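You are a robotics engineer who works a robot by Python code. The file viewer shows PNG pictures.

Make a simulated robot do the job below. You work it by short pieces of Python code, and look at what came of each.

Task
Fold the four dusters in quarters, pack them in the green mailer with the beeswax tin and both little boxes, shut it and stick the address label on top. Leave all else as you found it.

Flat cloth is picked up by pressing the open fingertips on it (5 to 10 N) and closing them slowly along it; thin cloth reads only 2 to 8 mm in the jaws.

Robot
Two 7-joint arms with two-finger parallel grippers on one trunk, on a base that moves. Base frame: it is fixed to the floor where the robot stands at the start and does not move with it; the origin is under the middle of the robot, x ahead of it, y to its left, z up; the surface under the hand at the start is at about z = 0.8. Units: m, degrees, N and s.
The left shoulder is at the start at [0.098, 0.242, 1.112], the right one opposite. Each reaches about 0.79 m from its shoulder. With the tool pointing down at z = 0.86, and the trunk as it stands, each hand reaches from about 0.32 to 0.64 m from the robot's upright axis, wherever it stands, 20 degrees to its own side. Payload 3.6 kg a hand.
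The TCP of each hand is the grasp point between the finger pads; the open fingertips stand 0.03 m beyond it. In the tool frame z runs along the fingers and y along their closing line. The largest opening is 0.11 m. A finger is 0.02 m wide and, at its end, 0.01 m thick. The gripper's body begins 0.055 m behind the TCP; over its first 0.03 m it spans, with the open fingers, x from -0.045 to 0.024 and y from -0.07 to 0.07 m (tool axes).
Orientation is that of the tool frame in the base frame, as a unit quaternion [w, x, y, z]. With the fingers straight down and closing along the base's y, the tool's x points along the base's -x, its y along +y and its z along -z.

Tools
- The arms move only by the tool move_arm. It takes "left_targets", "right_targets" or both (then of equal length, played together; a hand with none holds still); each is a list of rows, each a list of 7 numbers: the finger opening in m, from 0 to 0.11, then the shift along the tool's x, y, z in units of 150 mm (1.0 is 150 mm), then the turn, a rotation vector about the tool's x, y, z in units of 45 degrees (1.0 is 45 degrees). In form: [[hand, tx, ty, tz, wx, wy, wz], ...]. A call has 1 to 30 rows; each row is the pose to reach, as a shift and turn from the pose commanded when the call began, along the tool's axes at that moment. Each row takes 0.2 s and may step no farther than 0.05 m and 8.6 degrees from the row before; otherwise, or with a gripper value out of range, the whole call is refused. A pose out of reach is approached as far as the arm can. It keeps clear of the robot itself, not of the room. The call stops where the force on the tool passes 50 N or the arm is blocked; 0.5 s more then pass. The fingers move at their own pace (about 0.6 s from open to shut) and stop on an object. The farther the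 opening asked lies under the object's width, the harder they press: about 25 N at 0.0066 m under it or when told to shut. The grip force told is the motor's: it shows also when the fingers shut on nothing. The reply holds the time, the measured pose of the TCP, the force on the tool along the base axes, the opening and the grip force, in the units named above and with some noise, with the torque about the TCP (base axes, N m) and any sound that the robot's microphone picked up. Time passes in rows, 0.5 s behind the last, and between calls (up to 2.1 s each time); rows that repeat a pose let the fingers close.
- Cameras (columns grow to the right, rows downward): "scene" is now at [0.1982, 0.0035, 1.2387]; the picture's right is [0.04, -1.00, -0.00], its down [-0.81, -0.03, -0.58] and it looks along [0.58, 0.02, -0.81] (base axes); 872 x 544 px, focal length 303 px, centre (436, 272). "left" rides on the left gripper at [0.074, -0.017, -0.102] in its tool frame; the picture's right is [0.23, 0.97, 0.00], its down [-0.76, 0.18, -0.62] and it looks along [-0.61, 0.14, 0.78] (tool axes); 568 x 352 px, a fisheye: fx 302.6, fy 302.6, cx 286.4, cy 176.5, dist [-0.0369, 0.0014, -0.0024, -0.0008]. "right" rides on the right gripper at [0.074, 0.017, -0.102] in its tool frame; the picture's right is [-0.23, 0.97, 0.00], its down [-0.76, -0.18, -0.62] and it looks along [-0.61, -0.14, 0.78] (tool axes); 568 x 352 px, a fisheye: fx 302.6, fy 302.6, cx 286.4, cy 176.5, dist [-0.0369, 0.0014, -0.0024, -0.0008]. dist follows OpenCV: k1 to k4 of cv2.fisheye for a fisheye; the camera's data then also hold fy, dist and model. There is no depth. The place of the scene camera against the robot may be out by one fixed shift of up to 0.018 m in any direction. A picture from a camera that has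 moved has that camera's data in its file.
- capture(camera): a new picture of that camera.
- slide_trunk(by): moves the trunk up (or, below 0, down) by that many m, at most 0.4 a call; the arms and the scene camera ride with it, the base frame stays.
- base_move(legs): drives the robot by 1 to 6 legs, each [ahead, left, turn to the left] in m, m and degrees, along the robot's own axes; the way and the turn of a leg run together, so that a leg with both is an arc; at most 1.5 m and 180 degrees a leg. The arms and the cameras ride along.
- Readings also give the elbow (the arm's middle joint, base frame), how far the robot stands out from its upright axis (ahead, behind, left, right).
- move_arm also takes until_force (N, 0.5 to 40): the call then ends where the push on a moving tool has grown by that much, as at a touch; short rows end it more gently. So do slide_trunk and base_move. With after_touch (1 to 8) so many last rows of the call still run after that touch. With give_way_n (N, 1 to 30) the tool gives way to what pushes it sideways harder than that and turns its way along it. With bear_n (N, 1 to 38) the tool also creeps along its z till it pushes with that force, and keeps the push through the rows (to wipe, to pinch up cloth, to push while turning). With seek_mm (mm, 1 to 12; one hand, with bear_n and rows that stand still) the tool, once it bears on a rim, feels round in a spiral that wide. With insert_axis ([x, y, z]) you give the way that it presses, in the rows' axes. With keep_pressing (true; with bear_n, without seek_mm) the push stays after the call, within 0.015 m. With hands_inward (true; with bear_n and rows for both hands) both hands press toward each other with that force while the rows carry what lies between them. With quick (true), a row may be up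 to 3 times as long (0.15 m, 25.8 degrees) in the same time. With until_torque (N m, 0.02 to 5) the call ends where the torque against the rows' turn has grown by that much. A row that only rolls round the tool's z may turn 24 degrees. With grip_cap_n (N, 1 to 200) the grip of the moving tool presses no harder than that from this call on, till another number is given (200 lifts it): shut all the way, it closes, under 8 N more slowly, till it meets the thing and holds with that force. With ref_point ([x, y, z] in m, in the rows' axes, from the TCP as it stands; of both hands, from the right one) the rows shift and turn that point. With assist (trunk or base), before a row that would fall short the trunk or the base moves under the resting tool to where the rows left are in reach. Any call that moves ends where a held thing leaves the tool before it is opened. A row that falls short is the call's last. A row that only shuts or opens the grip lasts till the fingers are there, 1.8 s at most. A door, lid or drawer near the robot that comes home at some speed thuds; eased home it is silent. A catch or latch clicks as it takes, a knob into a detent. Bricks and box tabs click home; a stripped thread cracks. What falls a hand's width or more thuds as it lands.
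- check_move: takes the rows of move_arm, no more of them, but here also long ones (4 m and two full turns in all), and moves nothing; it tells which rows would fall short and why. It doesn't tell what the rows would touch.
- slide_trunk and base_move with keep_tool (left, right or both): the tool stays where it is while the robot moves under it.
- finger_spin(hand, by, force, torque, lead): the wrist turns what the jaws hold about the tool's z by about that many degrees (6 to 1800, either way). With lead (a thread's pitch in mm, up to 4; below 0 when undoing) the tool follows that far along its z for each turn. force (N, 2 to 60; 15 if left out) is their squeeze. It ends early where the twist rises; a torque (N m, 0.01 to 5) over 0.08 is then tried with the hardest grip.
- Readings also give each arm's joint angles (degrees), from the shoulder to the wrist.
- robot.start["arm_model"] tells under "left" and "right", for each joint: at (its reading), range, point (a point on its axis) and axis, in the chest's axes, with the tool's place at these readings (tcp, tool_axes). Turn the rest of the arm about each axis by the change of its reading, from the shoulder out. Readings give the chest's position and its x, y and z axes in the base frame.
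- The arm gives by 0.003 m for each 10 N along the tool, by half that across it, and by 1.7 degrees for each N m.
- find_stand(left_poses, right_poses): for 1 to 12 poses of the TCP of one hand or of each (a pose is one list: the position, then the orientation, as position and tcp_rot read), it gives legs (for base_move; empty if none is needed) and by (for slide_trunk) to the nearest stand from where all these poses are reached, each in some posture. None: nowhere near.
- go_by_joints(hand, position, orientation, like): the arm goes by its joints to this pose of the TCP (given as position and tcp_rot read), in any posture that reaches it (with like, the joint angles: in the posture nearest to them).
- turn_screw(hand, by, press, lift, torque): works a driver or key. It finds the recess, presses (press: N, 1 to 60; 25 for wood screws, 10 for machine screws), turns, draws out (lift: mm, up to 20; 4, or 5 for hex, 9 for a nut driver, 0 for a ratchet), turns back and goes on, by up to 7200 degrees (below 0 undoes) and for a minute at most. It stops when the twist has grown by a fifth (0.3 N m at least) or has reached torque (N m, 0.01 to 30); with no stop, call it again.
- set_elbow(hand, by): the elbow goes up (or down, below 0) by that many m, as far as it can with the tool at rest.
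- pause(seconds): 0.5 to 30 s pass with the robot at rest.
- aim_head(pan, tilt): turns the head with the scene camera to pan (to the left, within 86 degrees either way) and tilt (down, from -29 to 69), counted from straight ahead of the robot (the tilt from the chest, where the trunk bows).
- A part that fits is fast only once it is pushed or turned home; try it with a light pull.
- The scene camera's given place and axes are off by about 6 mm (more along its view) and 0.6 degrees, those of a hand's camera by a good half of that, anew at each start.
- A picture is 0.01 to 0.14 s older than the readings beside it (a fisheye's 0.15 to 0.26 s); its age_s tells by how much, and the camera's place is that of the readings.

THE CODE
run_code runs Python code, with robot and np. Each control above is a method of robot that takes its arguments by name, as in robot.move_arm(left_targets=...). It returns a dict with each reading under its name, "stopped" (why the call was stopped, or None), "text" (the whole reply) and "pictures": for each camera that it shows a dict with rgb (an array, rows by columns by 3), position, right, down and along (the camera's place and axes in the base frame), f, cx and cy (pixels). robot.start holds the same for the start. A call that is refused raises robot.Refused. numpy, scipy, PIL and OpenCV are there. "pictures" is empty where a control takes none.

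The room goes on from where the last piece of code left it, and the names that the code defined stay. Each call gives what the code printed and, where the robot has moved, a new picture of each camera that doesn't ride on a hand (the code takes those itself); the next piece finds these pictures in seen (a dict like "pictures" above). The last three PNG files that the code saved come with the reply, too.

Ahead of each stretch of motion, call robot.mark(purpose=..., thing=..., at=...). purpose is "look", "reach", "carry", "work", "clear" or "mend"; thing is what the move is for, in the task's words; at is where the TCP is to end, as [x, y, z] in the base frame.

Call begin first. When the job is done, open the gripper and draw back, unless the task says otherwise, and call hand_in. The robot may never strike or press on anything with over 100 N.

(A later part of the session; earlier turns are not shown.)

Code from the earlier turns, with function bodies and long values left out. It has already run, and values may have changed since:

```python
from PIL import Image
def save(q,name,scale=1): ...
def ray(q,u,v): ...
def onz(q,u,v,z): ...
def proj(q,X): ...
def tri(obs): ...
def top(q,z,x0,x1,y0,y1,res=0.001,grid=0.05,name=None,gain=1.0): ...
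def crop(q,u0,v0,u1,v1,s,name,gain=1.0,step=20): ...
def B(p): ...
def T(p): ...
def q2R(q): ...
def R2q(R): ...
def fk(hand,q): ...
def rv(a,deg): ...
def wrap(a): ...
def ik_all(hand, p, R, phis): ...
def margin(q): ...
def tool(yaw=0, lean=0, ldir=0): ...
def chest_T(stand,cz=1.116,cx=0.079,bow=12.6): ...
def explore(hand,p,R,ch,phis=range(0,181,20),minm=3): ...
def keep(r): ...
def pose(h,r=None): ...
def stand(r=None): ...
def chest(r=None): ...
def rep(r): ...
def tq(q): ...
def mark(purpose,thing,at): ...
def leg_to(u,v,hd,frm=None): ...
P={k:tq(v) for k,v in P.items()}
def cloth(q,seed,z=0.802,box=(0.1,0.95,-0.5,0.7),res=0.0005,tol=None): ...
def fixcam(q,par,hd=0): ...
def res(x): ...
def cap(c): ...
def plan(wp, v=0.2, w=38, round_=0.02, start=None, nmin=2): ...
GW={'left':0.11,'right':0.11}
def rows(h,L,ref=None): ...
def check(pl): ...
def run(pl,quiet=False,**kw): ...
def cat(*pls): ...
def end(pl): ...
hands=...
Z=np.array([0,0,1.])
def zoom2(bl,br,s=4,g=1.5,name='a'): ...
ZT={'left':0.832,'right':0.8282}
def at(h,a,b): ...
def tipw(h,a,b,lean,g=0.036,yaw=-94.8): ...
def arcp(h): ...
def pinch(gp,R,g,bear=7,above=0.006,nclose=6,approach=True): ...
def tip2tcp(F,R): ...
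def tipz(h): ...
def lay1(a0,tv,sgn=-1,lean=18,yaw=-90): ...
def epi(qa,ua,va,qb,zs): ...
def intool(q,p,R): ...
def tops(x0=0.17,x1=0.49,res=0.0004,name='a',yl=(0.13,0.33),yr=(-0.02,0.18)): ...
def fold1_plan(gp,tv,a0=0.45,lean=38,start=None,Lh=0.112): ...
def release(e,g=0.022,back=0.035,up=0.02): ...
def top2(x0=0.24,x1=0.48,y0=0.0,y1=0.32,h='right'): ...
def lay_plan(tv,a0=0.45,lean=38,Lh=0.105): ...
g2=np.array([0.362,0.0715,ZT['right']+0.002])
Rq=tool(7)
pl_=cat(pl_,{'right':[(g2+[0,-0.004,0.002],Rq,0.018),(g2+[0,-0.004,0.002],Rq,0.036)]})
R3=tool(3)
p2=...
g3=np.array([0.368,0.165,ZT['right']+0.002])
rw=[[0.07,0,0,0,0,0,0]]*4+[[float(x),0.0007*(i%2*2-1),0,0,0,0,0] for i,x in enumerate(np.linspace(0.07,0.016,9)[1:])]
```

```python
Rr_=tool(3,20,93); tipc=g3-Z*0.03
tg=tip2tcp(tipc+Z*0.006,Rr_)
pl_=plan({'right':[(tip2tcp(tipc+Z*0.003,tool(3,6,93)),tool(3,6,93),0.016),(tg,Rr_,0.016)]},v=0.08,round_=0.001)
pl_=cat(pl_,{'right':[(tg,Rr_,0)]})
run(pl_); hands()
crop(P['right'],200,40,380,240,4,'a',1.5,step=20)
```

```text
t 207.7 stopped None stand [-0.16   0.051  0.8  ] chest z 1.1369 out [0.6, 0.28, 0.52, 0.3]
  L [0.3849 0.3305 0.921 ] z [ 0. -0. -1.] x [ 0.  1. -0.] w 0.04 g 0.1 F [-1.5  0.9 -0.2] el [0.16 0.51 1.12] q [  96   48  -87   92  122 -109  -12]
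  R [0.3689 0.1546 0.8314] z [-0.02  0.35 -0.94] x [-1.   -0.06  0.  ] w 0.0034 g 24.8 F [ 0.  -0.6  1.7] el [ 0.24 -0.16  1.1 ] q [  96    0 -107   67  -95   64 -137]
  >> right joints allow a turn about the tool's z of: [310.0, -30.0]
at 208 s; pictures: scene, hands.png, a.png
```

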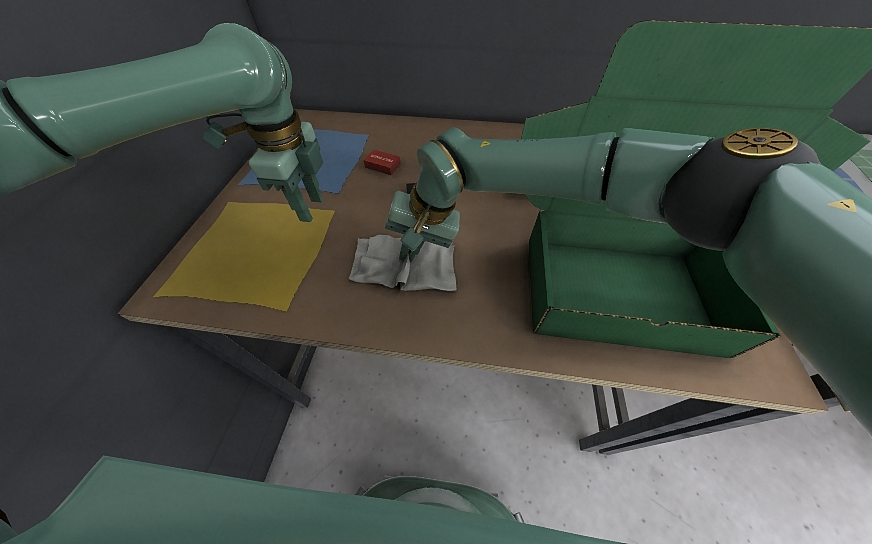

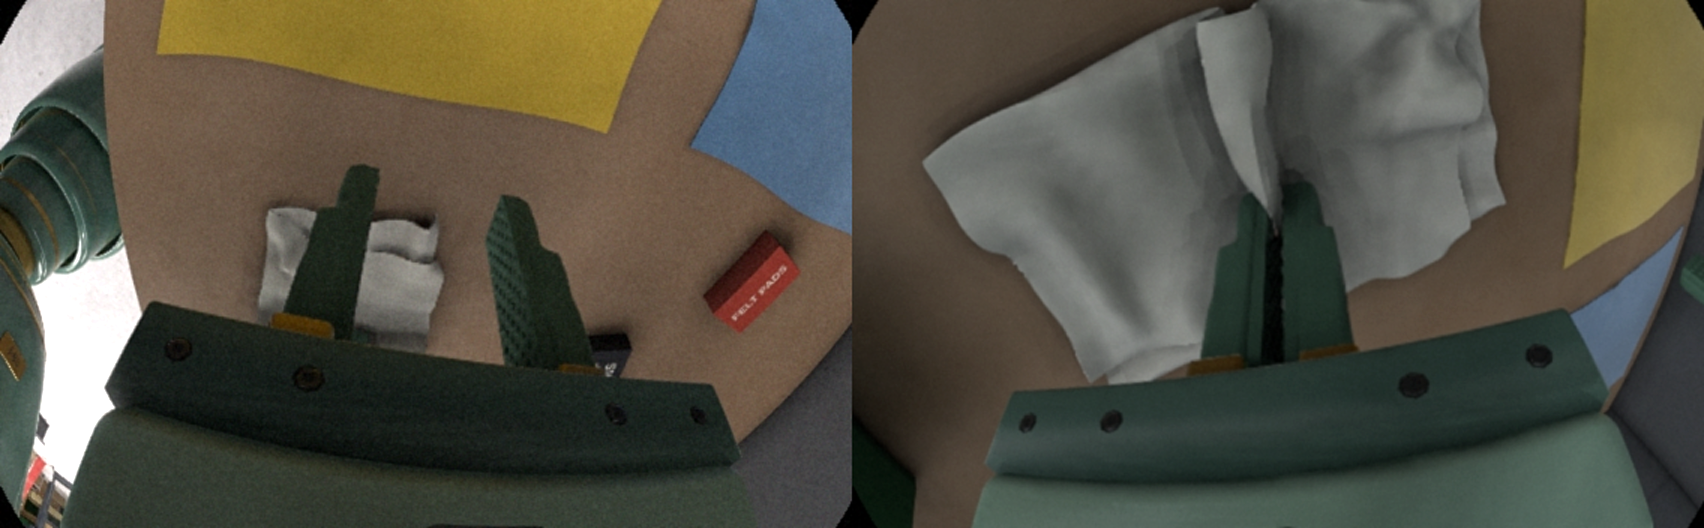

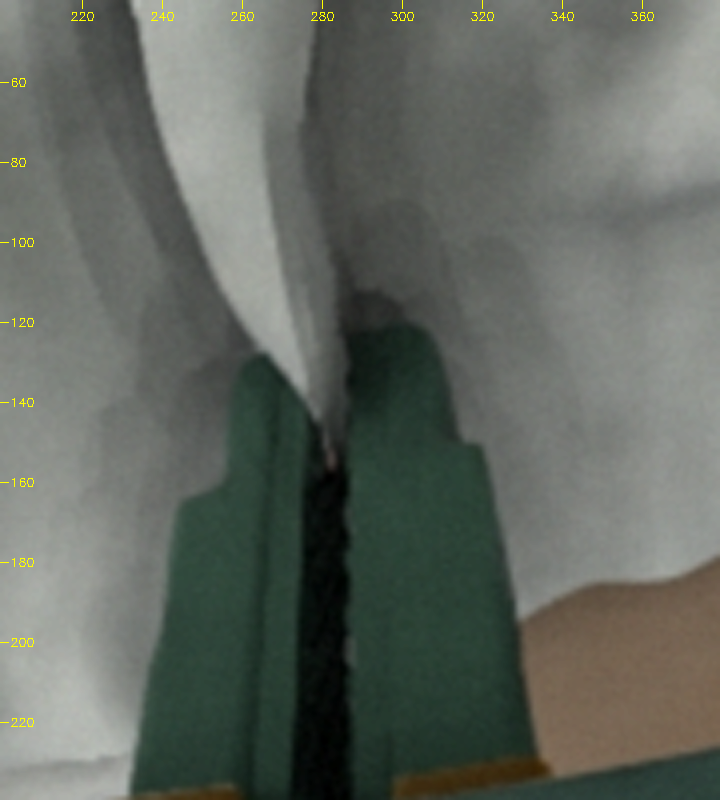

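```python
r=run(plan({'right':[(g3+[0,-0.003,0.025],tool(3,10,93),0),(g3+[0,0,0.078],R3,0)]},v=0.08))
hands(); P['s']=cap('scene')
crop(P['s'],320,190,500,310,7,'b',1.4,step=20)
```

```text
t 209.6 stopped None stand [-0.16   0.051  0.8  ] chest z 1.1368 out [0.6, 0.28, 0.52, 0.31]
  L [0.385  0.3303 0.9209] z [ 0. -0. -1.] x [ 0.  1. -0.] w 0.04 g 0.0 F [-1.4  0.6  0. ] el [0.15 0.51 1.12] q [  96   48  -87   92  122 -109  -12]
  R [0.3683 0.1653 0.908 ] z [-0. -0. -1.] x [-1.   -0.05  0.  ] w 0.0034 g 25.0 F [-0.1 -0.3  0.1] el [ 0.22 -0.08  1.16] q [ 110  -16 -114   53  -93   89 -145]
  >> right joints allow a turn about the tool's z of: [320.0, -20.0]
at 210 s; pictures: scene, hands.png, b.png
```

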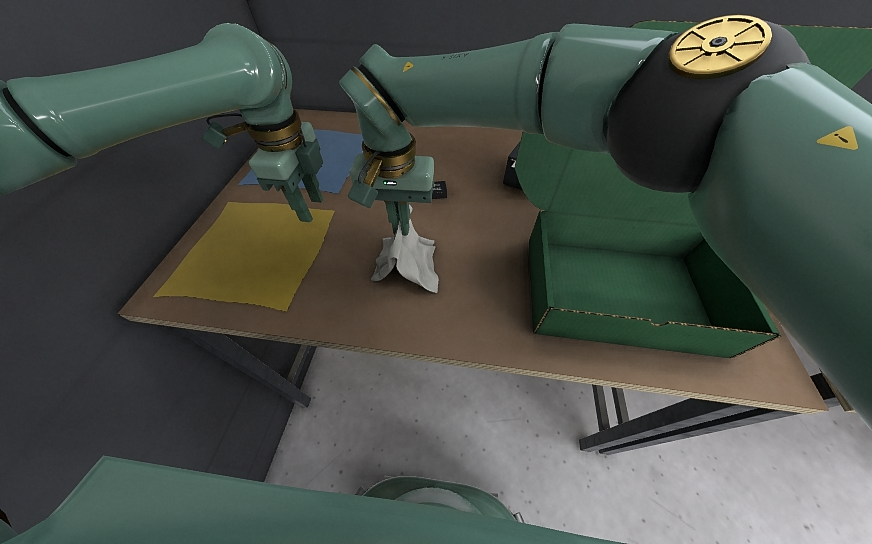

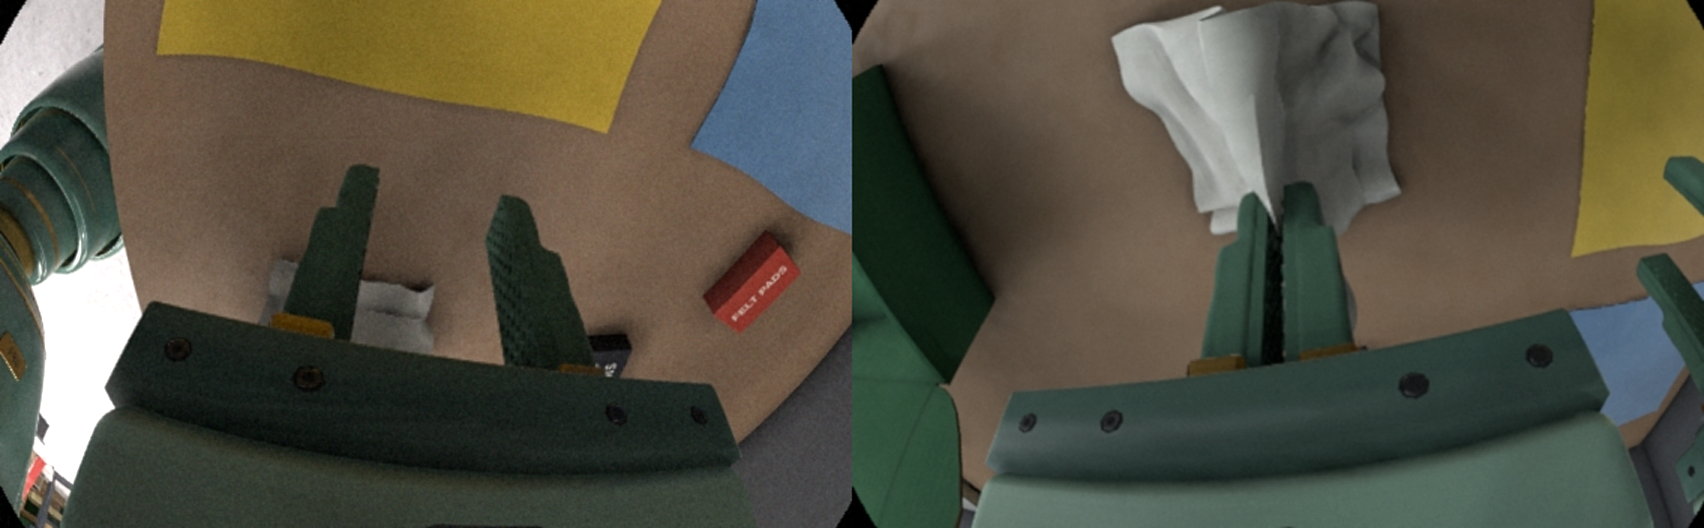

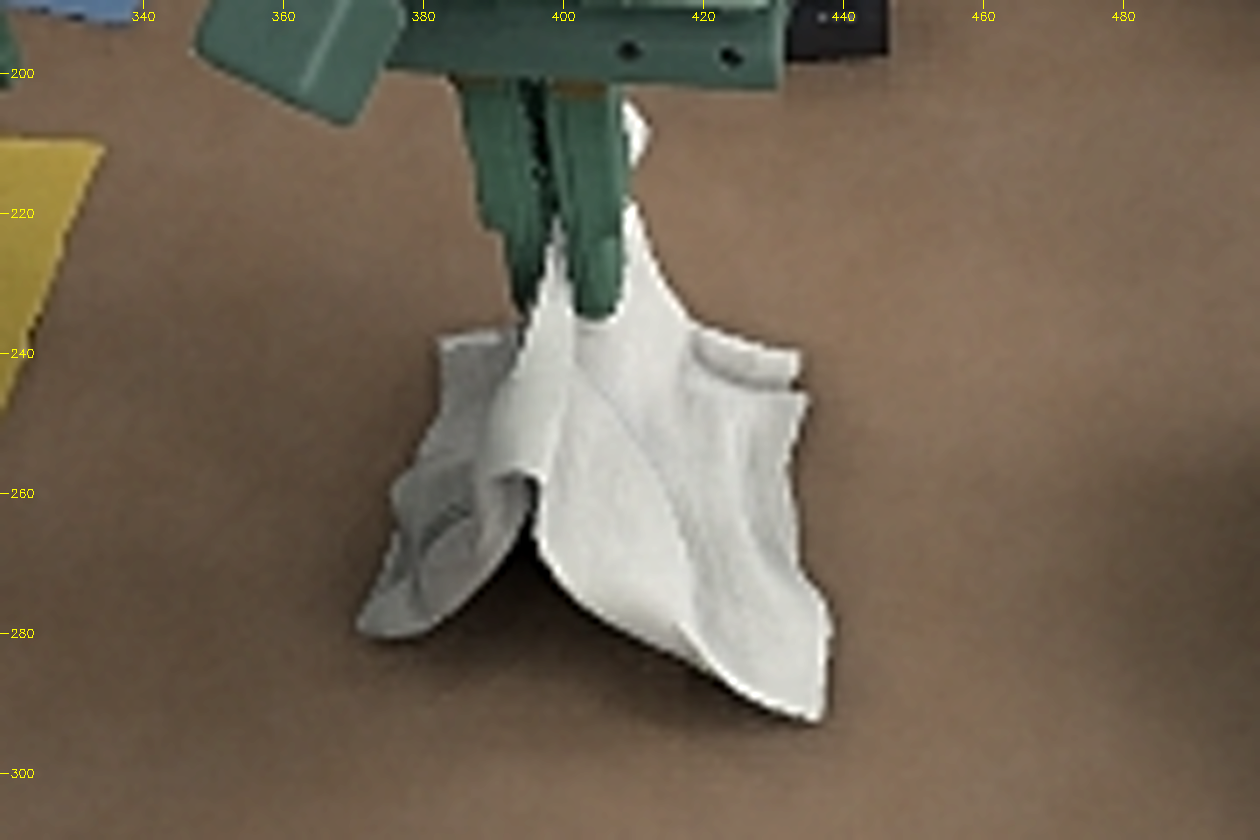

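```python
mark('carry','white duster',(0.35,0.07,1.03))
r=run(plan({'right':[((0.365,0.16,0.97),tool(0),0),((0.35,0.07,1.03),tool(0),0)]},v=0.12))
hands(); P['s']=cap('scene')
crop(P['s'],370,130,550,290,5,'b',1.4,step=20)
for nm,uv in dict(FLb=(535,333),FLt=(548,307),FRt=(779,336),BLt=(540,211),BRt=(722,226),BLin=(550,246),BRin=(685,256)).items(): print(nm,onz(P['s'],*uv,0.80 if nm[-1] in 'bn' else 0.888))
```

```text
t 212.2 stopped None stand [-0.16   0.051  0.8  ] chest z 1.1368 out [0.6, 0.28, 0.52, 0.31]
  L [0.3849 0.3304 0.9208] z [ 0. -0. -1.] x [ 0.  1. -0.] w 0.04 g 0.0 F [-1.3  0.7  0.2] el [0.15 0.51 1.12] q [  96   48  -87   92  122 -109  -12]
  R [0.3501 0.0699 1.0299] z [-0.  0. -1.] x [-1.  0.  0.] w 0.0034 g 25.0 F [-0.  -0.4 -0.1] el [ 0.22 -0.19  1.26] q [ 127    5 -109   80  -90   96 -140]
  >> right joints allow a turn about the tool's z of: [310.0, -30.0]
FLb [ 0.2444 -0.0738  0.8   ]
FLt [ 0.2428 -0.069   0.888 ]
FRt [ 0.2388 -0.3633  0.888 ]
BLt [ 0.4369 -0.0701  0.888 ]
BRt [ 0.4397 -0.3709  0.888 ]
BLin [ 0.4372 -0.1133  0.8   ]
BRin [ 0.4455 -0.3689  0.8   ]
at 213 s; pictures: scene, hands.png, b.png
```

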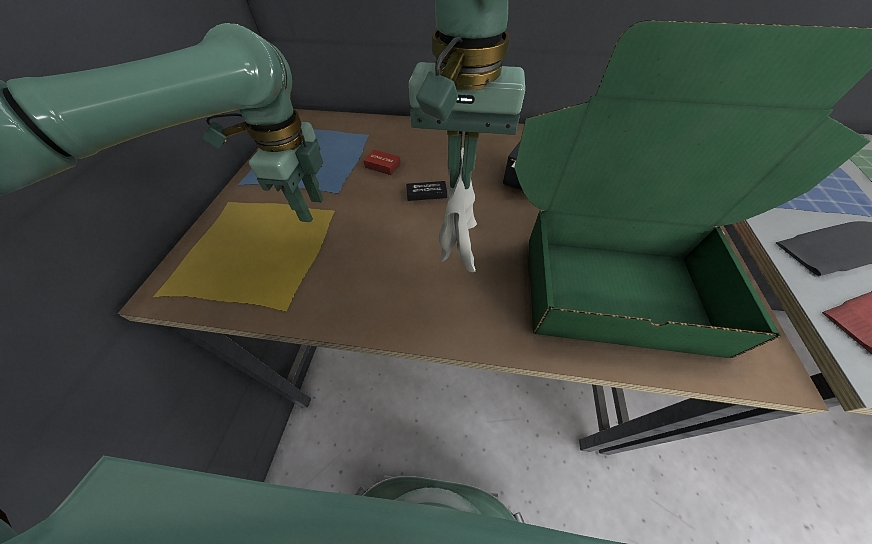

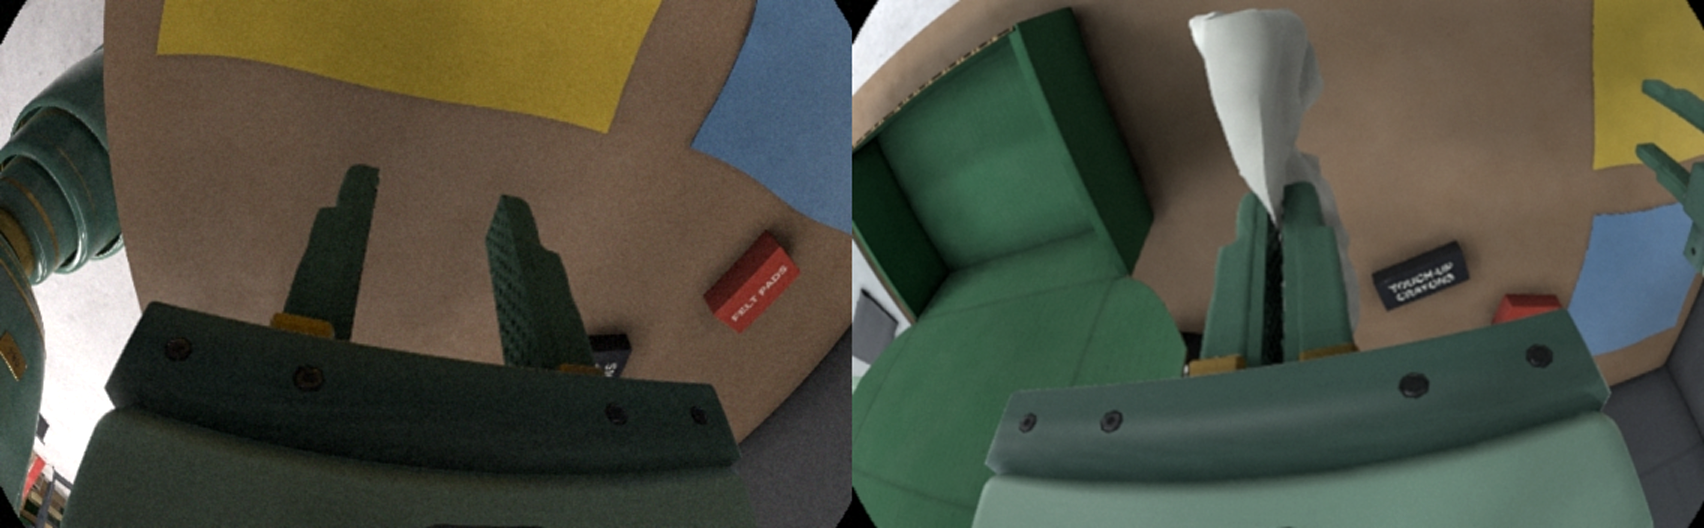

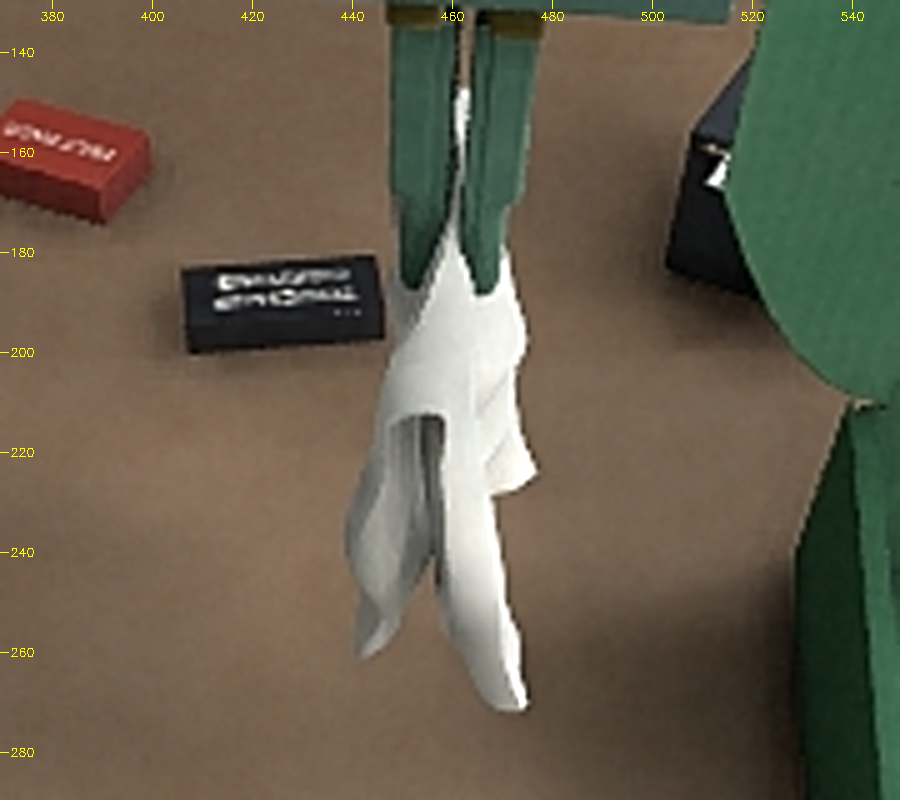

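```python
def onu(q,uu,vv,u0):
    d_=ray(q,uu,vv); p=q['position']; return p+d_*(u0-p[0])/d_[0]
print(onu(P['s'],474,272,0.285),onu(P['s'],443,261,0.29),onu(P['s'],477,224,0.40))
def pack_plan(zf,v0=-0.098,sg=-1,u0=0.357,Lh=0.108,lean=28,yaw=0,travel=0.122,via=True):
    wp=[]
    if via:
        R=tool(yaw); wp+=[(tip2tcp((u0,v0+0.02 if sg<0 else v0+0.04,0.888+Lh+0.022),R),R,0),(tip2tcp((u0,v0,0.888+Lh+0.005),R),R,0)]
    for a,b,l in [(0,Lh+0.018,4),(0.02,Lh+0.002,8),(0.05,Lh-0.014,14),(0.083,0.062,20),(0.108,0.032,25),(travel,0.013,lean)]:
        R=tool(yaw,l,-sg*90); wp.append((tip2tcp((u0,v0+sg*a,zf+b),R),R,0))
    return plan({'right':wp},v=0.13,round_=0.006)
pl_=pack_plan(0.801)
check(pl_)
p,R,_=end(pl_)['right']; explore('right',p,R,chest(),range(60,141,20),0)
```

```text
[0.285  0.037  0.8938] [0.29   0.0841 0.906 ] [0.4    0.0375 0.8786]
check: 19 rows right hand would fall short: row 18, 19 (row 18: joint 7 at its end (1 is at the shoulder); short by 0.011 m and 2.0 degrees; another posture of the arm reaches the last pose; with assist the robot looks for a place from which the rows are in reach)
    60 [  50   51  -37   91  118 -104   58] m 45 elbow [ 0.09 -0.42  0.98]
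    80 [ 69  60 -68  91 124 -84  49] m 40 elbow [ 0.1  -0.44  1.05]
    100 [  97   60 -106   91  133  -67   38] m 30 elbow [ 0.11 -0.44  1.11]
    120 [ 118   53 -139   91  149  -52   23] m 8 elbow [ 0.14 -0.42  1.17]
    120 [-62 127  41  91 149 -52  23] m 3 elbow [ 0.14 -0.42  1.17]
    140 [-52 139  19  91 -27  43 158] m 7 elbow [ 0.17 -0.38  1.22]
at 213 s; pictures: scene
```

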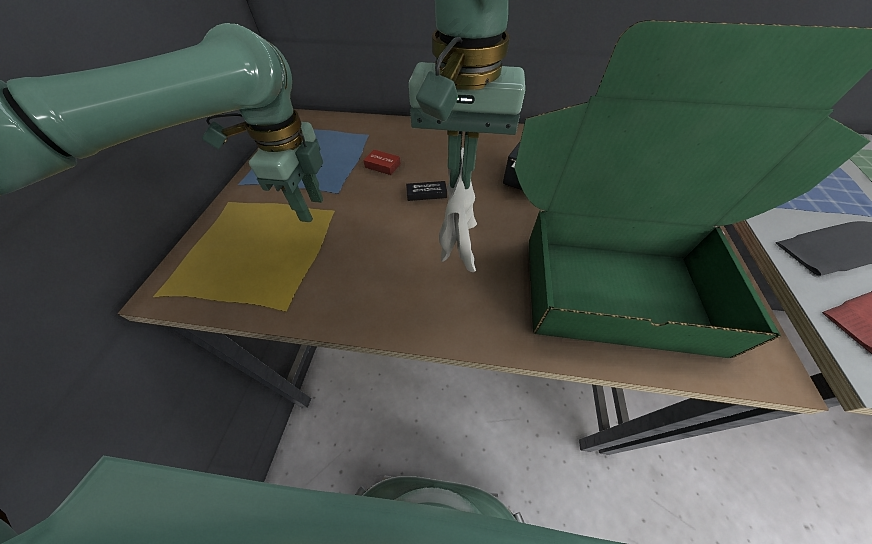

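```python
def pack_plan(zf,v0=-0.098,sg=-1,u0=0.357,Lh=0.108,lean=22,yaw=0,travel=0.122,via=True,yaw_end=None,start=None):
    wp=[]; ye=yaw if yaw_end is None else yaw_end
    if via:
        R=tool(yaw); wp+=[(tip2tcp((u0,v0+0.03 if sg<0 else -0.08,0.888+Lh+0.025),R),R,0),(tip2tcp((u0,v0,0.888+Lh+0.008),R),R,0)]
    for a,b,l in [(0,Lh+0.018,0.14),(0.02,Lh+0.002,0.28),(0.05,Lh-0.014,0.5),(0.083,0.062,0.7),(0.108,0.032,0.9),(travel,0.013,1)]:
        R=tool(yaw+(ye-yaw)*l**2,l*lean,-sg*90); wp.append((tip2tcp((u0,v0+sg*a,zf+b),R),R,0))
    return plan({'right':wp},v=0.13,round_=0.006,start=start)
for l,ye in [(22,0),(22,-5),(26,-8)]:
    pl_=pack_plan(0.801,lean=l,yaw_end=ye); print(l,ye); check(cat(pl_,release(end(pl_),g=0.02,back=0.04,up=0.012)))
```

```text
22 0
check: 22 rows every row is in reach
22 -5
check: 22 rows every row is in reach
26 -8
check: 23 rows every row is in reach
at 213 s; pictures: scene
```

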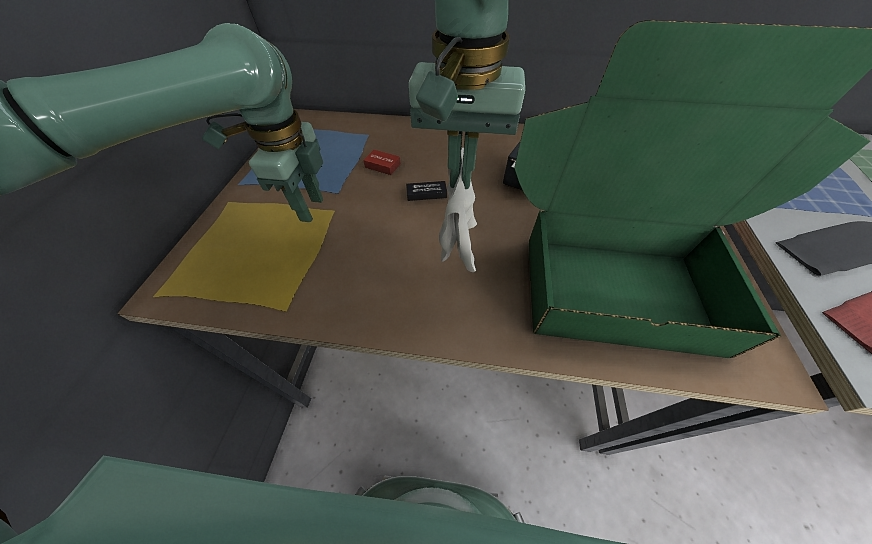

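```python
pl_=pack_plan(0.801,lean=26,yaw_end=-7)
mark('carry','white duster',end(pl_)['right'][0])
run(pl_); hands(); P['s']=cap('scene')
crop(P['s'],520,180,760,370,4,'b',1.5,step=20)
```

```text
t 217.7 stopped None stand [-0.16   0.051  0.8  ] chest z 1.1373 out [0.6, 0.28, 0.52, 0.57]
  L [0.3849 0.3303 0.9208] z [ 0. -0. -1.] x [ 0.  1. -0.] w 0.04 g 0.0 F [-1.3  0.7  0. ] el [0.15 0.51 1.12] q [  96   48  -87   92  122 -109  -12]
  R [ 0.357  -0.234   0.8415] z [ 0.    0.44 -0.9 ] x [-0.99  0.11  0.05] w 0.0034 g 24.3 F [-0.2 -0.9  0.6] el [ 0.12 -0.44  1.13] q [ 102   59 -114   92  -82   64 -170]
  >> right joints allow a turn about the tool's z of: [350.0, 0.0]
at 218 s; pictures: scene, hands.png, b.png
```

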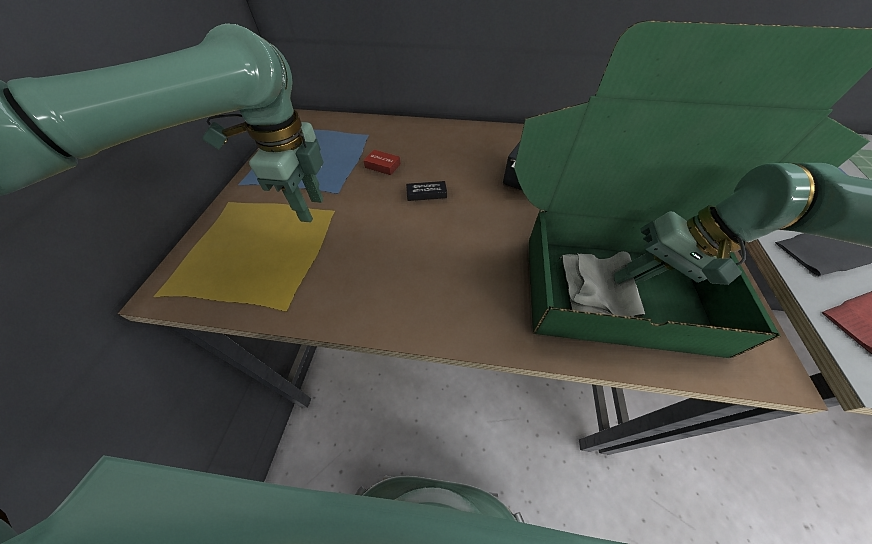

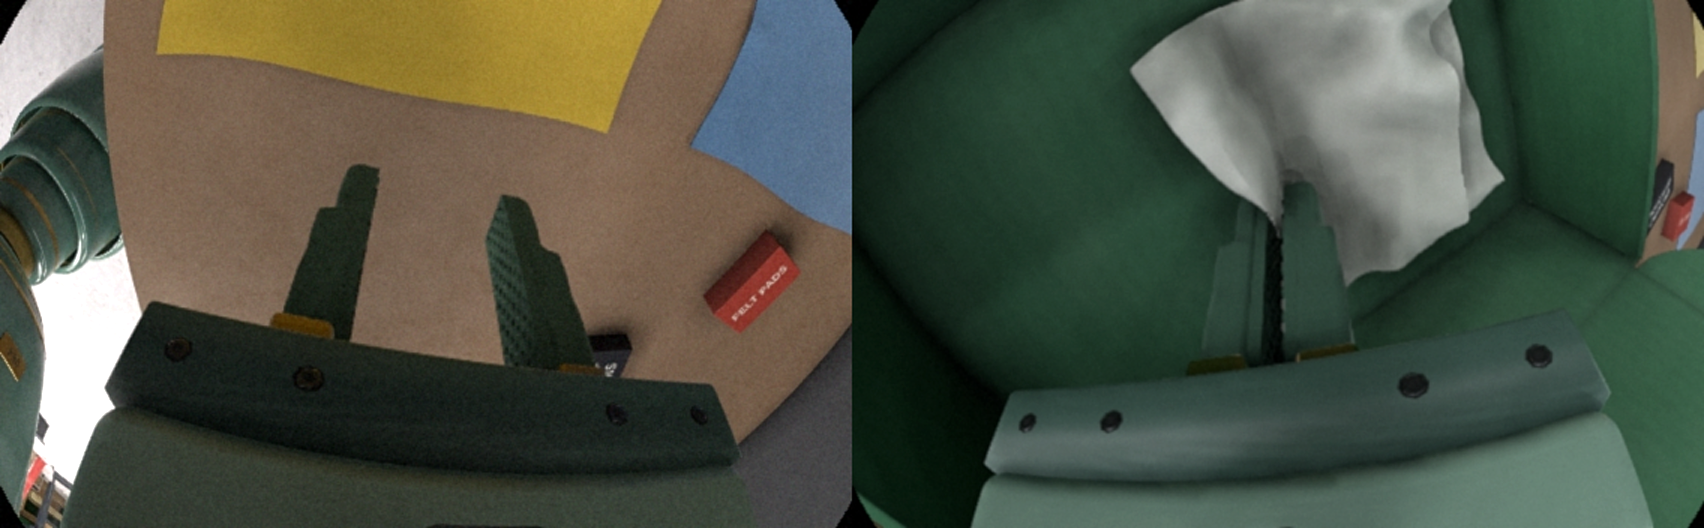

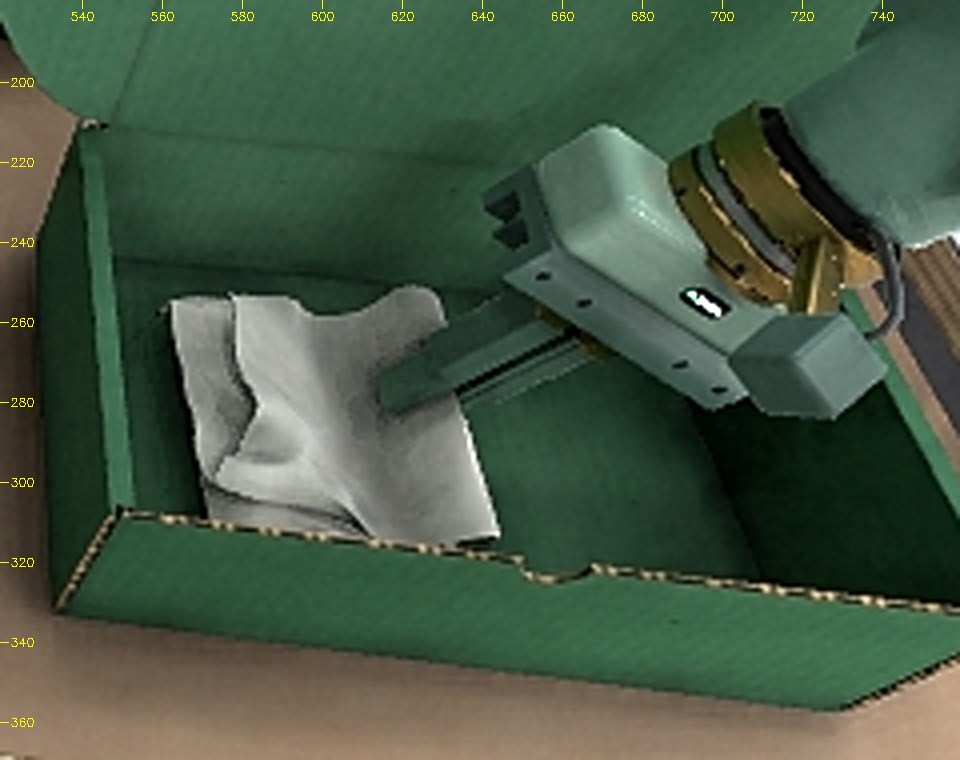

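```python
rl=release(end(pl_),g=0.02,back=0.04,up=0.012)
p2=plan({'right':[((0.33,-0.19,1.0),tool(-15),0.04)]},start=end(rl),v=0.18)
mark('clear','white duster',(0.33,-0.19,1.0))
run(cat(rl,p2)); hands(); P['s']=cap('scene')
def boxview(z=0.81):
    a=top(P['s'],z,0.22,0.48,-0.40,-0.05,res=0.0004,grid=0.02,gain=1.6); b=top(P['right'],z,0.22,0.48,-0.40,-0.05,res=0.0004,grid=0.02,gain=1.4)
    Image.fromarray(np.concatenate([a,b],1)).save('a.png')
boxview()
crop(P['s'],520,220,700,340,6,'b',1.6,step=20)
```

```text
t 220.1 stopped None stand [-0.16   0.051  0.8  ] chest z 1.137 out [0.6, 0.28, 0.52, 0.53]
  L [0.3849 0.3302 0.9208] z [ 0. -0. -1.] x [ 0.  1. -0.] w 0.04 g 0.0 F [-1.2  0.9 -0.1] el [0.15 0.51 1.11] q [  96   48  -87   92  122 -109  -12]
  R [ 0.33   -0.1891  1.0007] z [-0. -0. -1.] x [-0.97  0.26  0.  ] w 0.0403 g 0.0 F [-0.2 -0.3  0.2] el [ 0.14 -0.4   1.23] q [ 131   48 -118  108 -102   96 -140]
  >> right joints allow a turn about the tool's z of: [340.0, -30.0]
at 220 s; pictures: scene, hands.png, a.png, b.png
```

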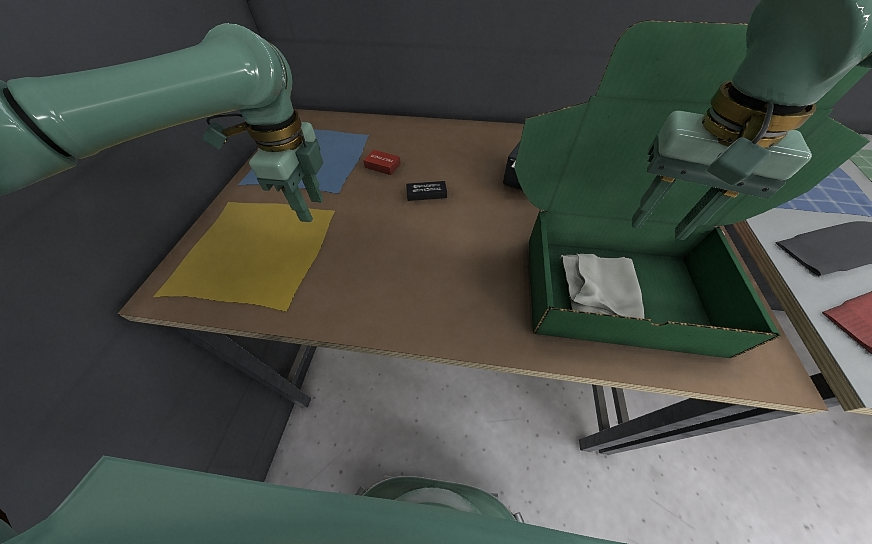

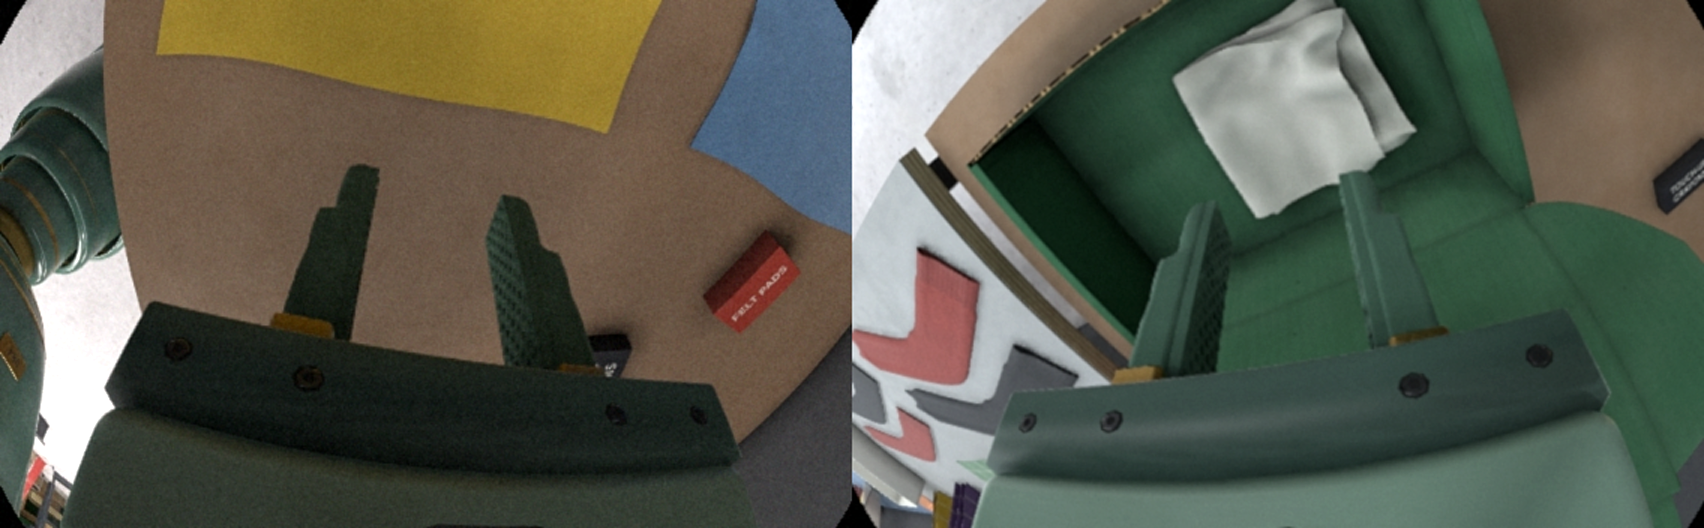

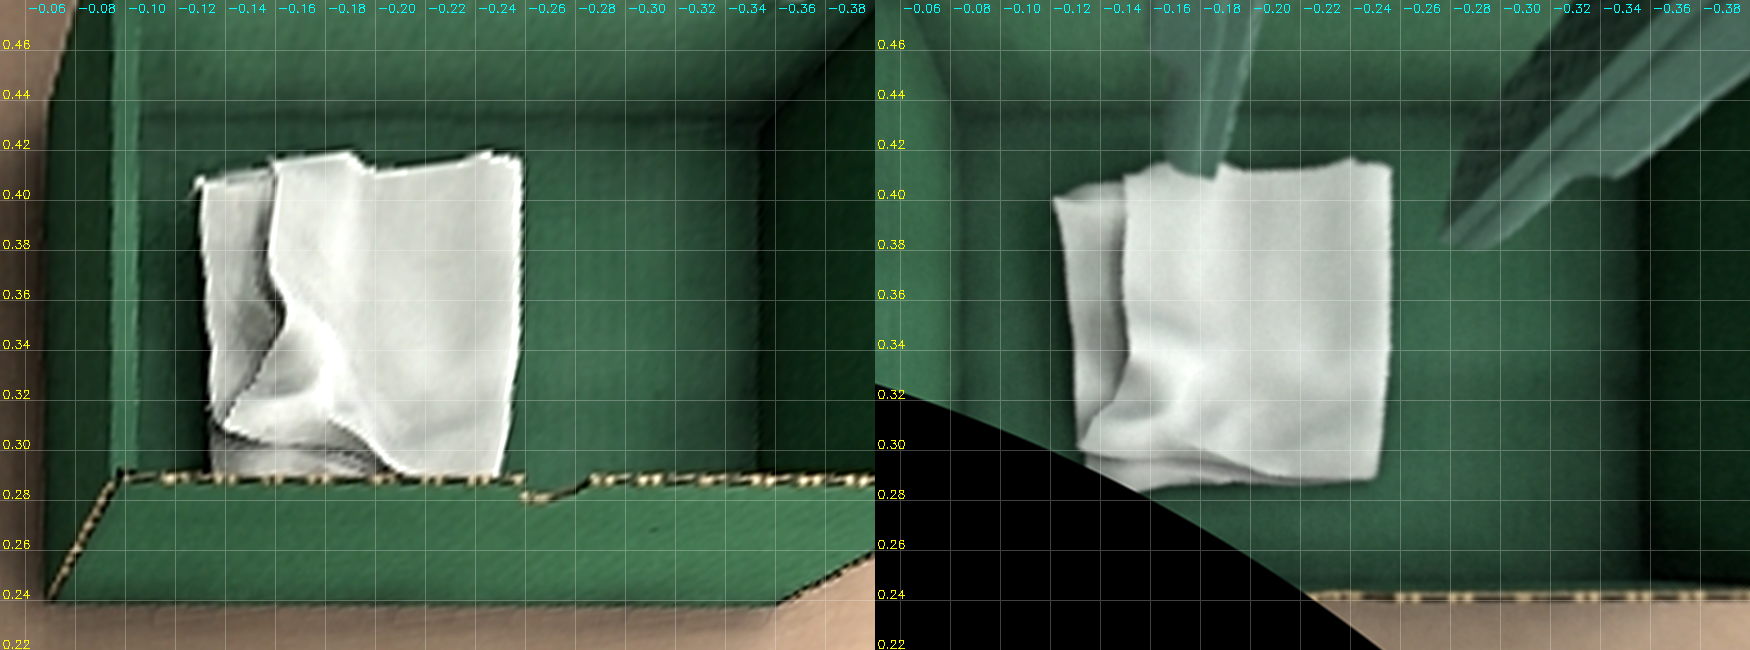

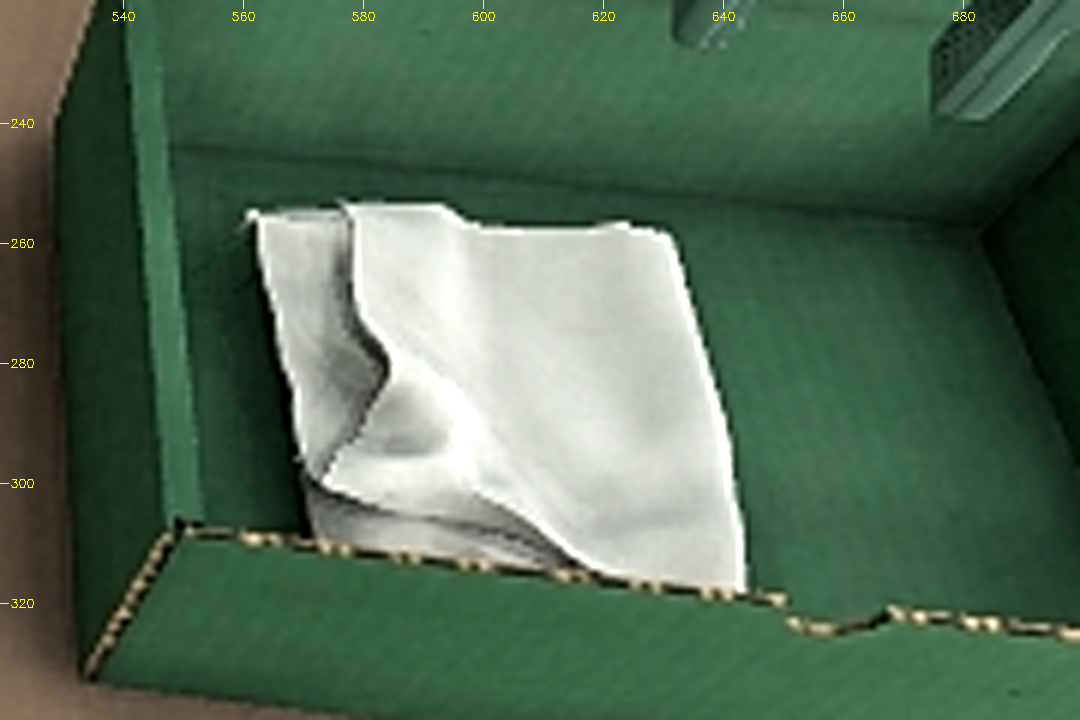

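```python
cs,pts=cloth(P['s'],(0.33,0.5),box=(0.1,0.95,-0.1,0.7)); print(cs)
gl=np.array([0.351,0.364,ZT['left']])
mark('reach','yellow duster',gl)
run(plan({'left':[(gl+[0.005,-0.003,0.04],tool(-90),0.11),(gl+Z*0.005,None,0.11)]},v=0.15,round_=0.01),quiet=True)
p0,R_=pose('left')
pl_=plan({'left':[(p0+[-0.005,-0.305,0],None,0.11)]},v=0.12)
pl_={'left':[(p0,R_,0.11)]*3+pl_['left']}
mark('carry','yellow duster',(0.346,0.059,0.832))
run(pl_,bear_n=4); hands(); P['s']=cap('scene')
```

```text
{'nr': array([0.2285, 0.344 ]), 'nl': array([0.2255, 0.591 ]), 'fl': array([0.4755, 0.5915]), 'fr': array([0.478, 0.344])}
t 225.6 stopped None stand [-0.16   0.051  0.8  ] chest z 1.137 out [0.58, 0.28, 0.33, 0.53]
  L [0.3479 0.0588 0.8324] z [ 0.  0. -1.] x [-0.  1.  0.] w 0.11 g 0.2 F [-1.3  1.9  3.7] el [0.23 0.32 1.06] q [  88   10  -92   81  109 -101   13]
  R [ 0.33   -0.1891  1.0005] z [-0.  0. -1.] x [-0.97  0.26  0.  ] w 0.0403 g 0.0 F [ 0.1 -0.1  0.3] el [ 0.14 -0.4   1.23] q [ 131   48 -118  108 -102   96 -140]
  >> left joints allow a turn about the tool's z of: [190.0, -190.0]
at 226 s; pictures: scene, hands.png
```

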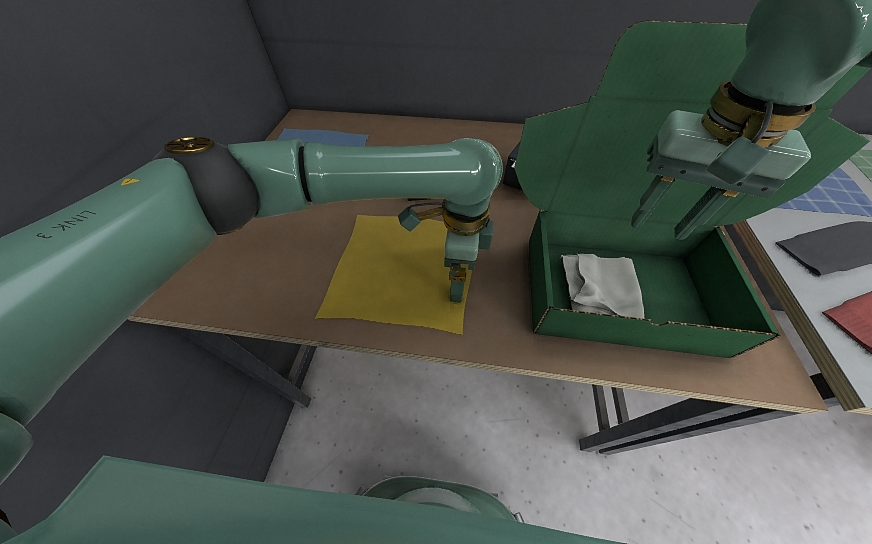

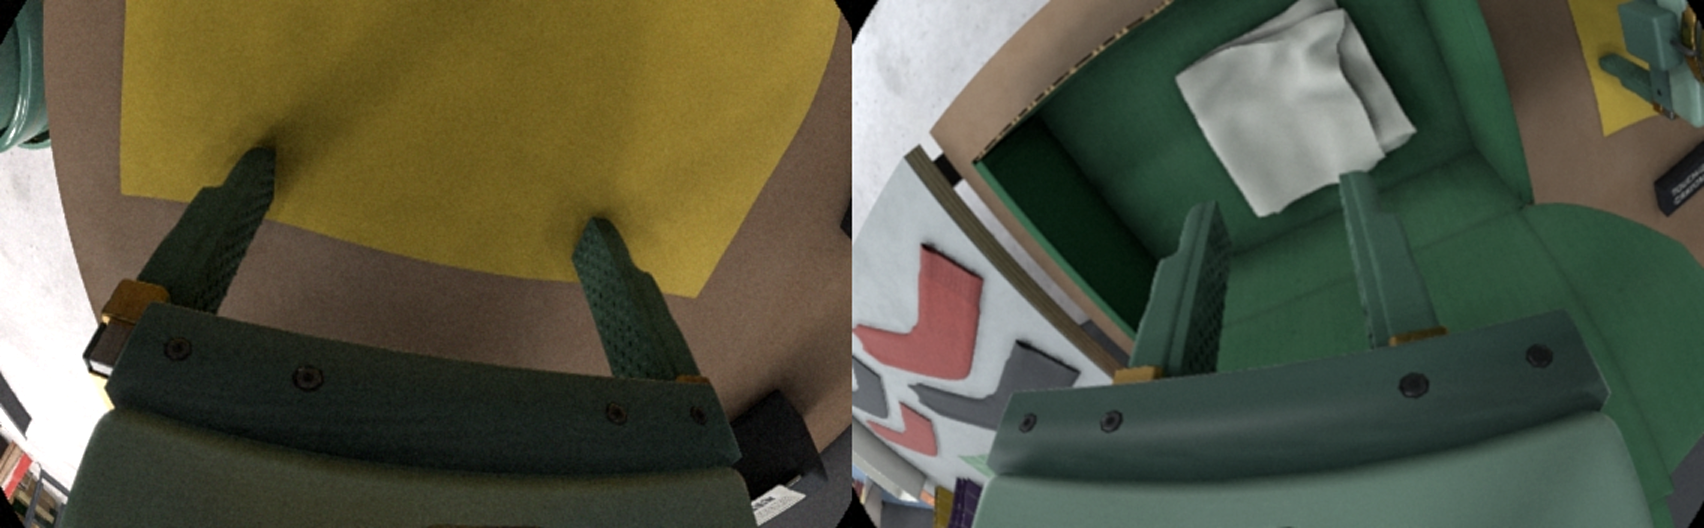

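```python
c4=dict(nl=onz(P['s'],316,318,0.802),nr=onz(P['s'],462,334,0.802),fl=onz(P['s'],357,215,0.802),fr=onz(P['left'],697/1.5,297/1.5,0.803),nr2=onz(P['left'],122/1.5,193/1.5,0.803)); print(c4)
pl,Rl=pose('left')
hv={'left':np.array([0.348,0.256,0.875]),'right':np.array([0.348,0.07,0.873])}
pl_=plan({'left':[(pl+[0,0.01,0.04],None,0.04),((0.348,0.25,0.885),None,0.04),(hv['left'],tool(-90),0.04)],
          'right':[((0.325,-0.17,1.0),tool(-22),0.04),((0.33,0.02,0.97),tool(-75),0.04),(hv['right'],tool(-90),0.04)]},v=0.2,round_=0.015)
if check(pl_):
    mark('reach','yellow duster',(0.348,0.163,0.875))
    run(pl_); hands(); P['s']=cap('scene'); tops()
```

```text
{'nl': array([0.222, 0.289, 0.802]), 'nr': array([0.2258, 0.0436, 0.802 ]), 'fl': array([0.4704, 0.2912, 0.802 ]), 'fr': array([0.4738, 0.0426, 0.803 ]), 'nr2': array([0.2265, 0.0401, 0.803 ])}
check: 13 rows every row is in reach
t 228.7 stopped None stand [-0.16   0.051  0.8  ] chest z 1.137 out [0.57, 0.28, 0.5, 0.31]
  L [0.3475 0.2561 0.8737] z [-0.01 -0.   -1.  ] x [-0.  1. -0.] w 0.0403 g 0.0 F [-1.3  0.8 -0.3] el [0.17 0.48 1.09] q [  91   42  -88  101  114 -104    1]
  R [0.3489 0.0706 0.8721] z [-0.01 -0.   -1.  ] x [ 0.01  1.   -0.  ] w 0.0403 g 0.1 F [ 0.3 -0.4  0.4] el [ 0.25 -0.19  1.14] q [ 105    5 -108   80 -109   87  -41]
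  >> left joints allow a turn about the tool's z of: [180.0, -180.0]
  >> right joints allow a turn about the tool's z of: [230.0, -130.0]
at 229 s; pictures: scene, hands.png, a.png
```

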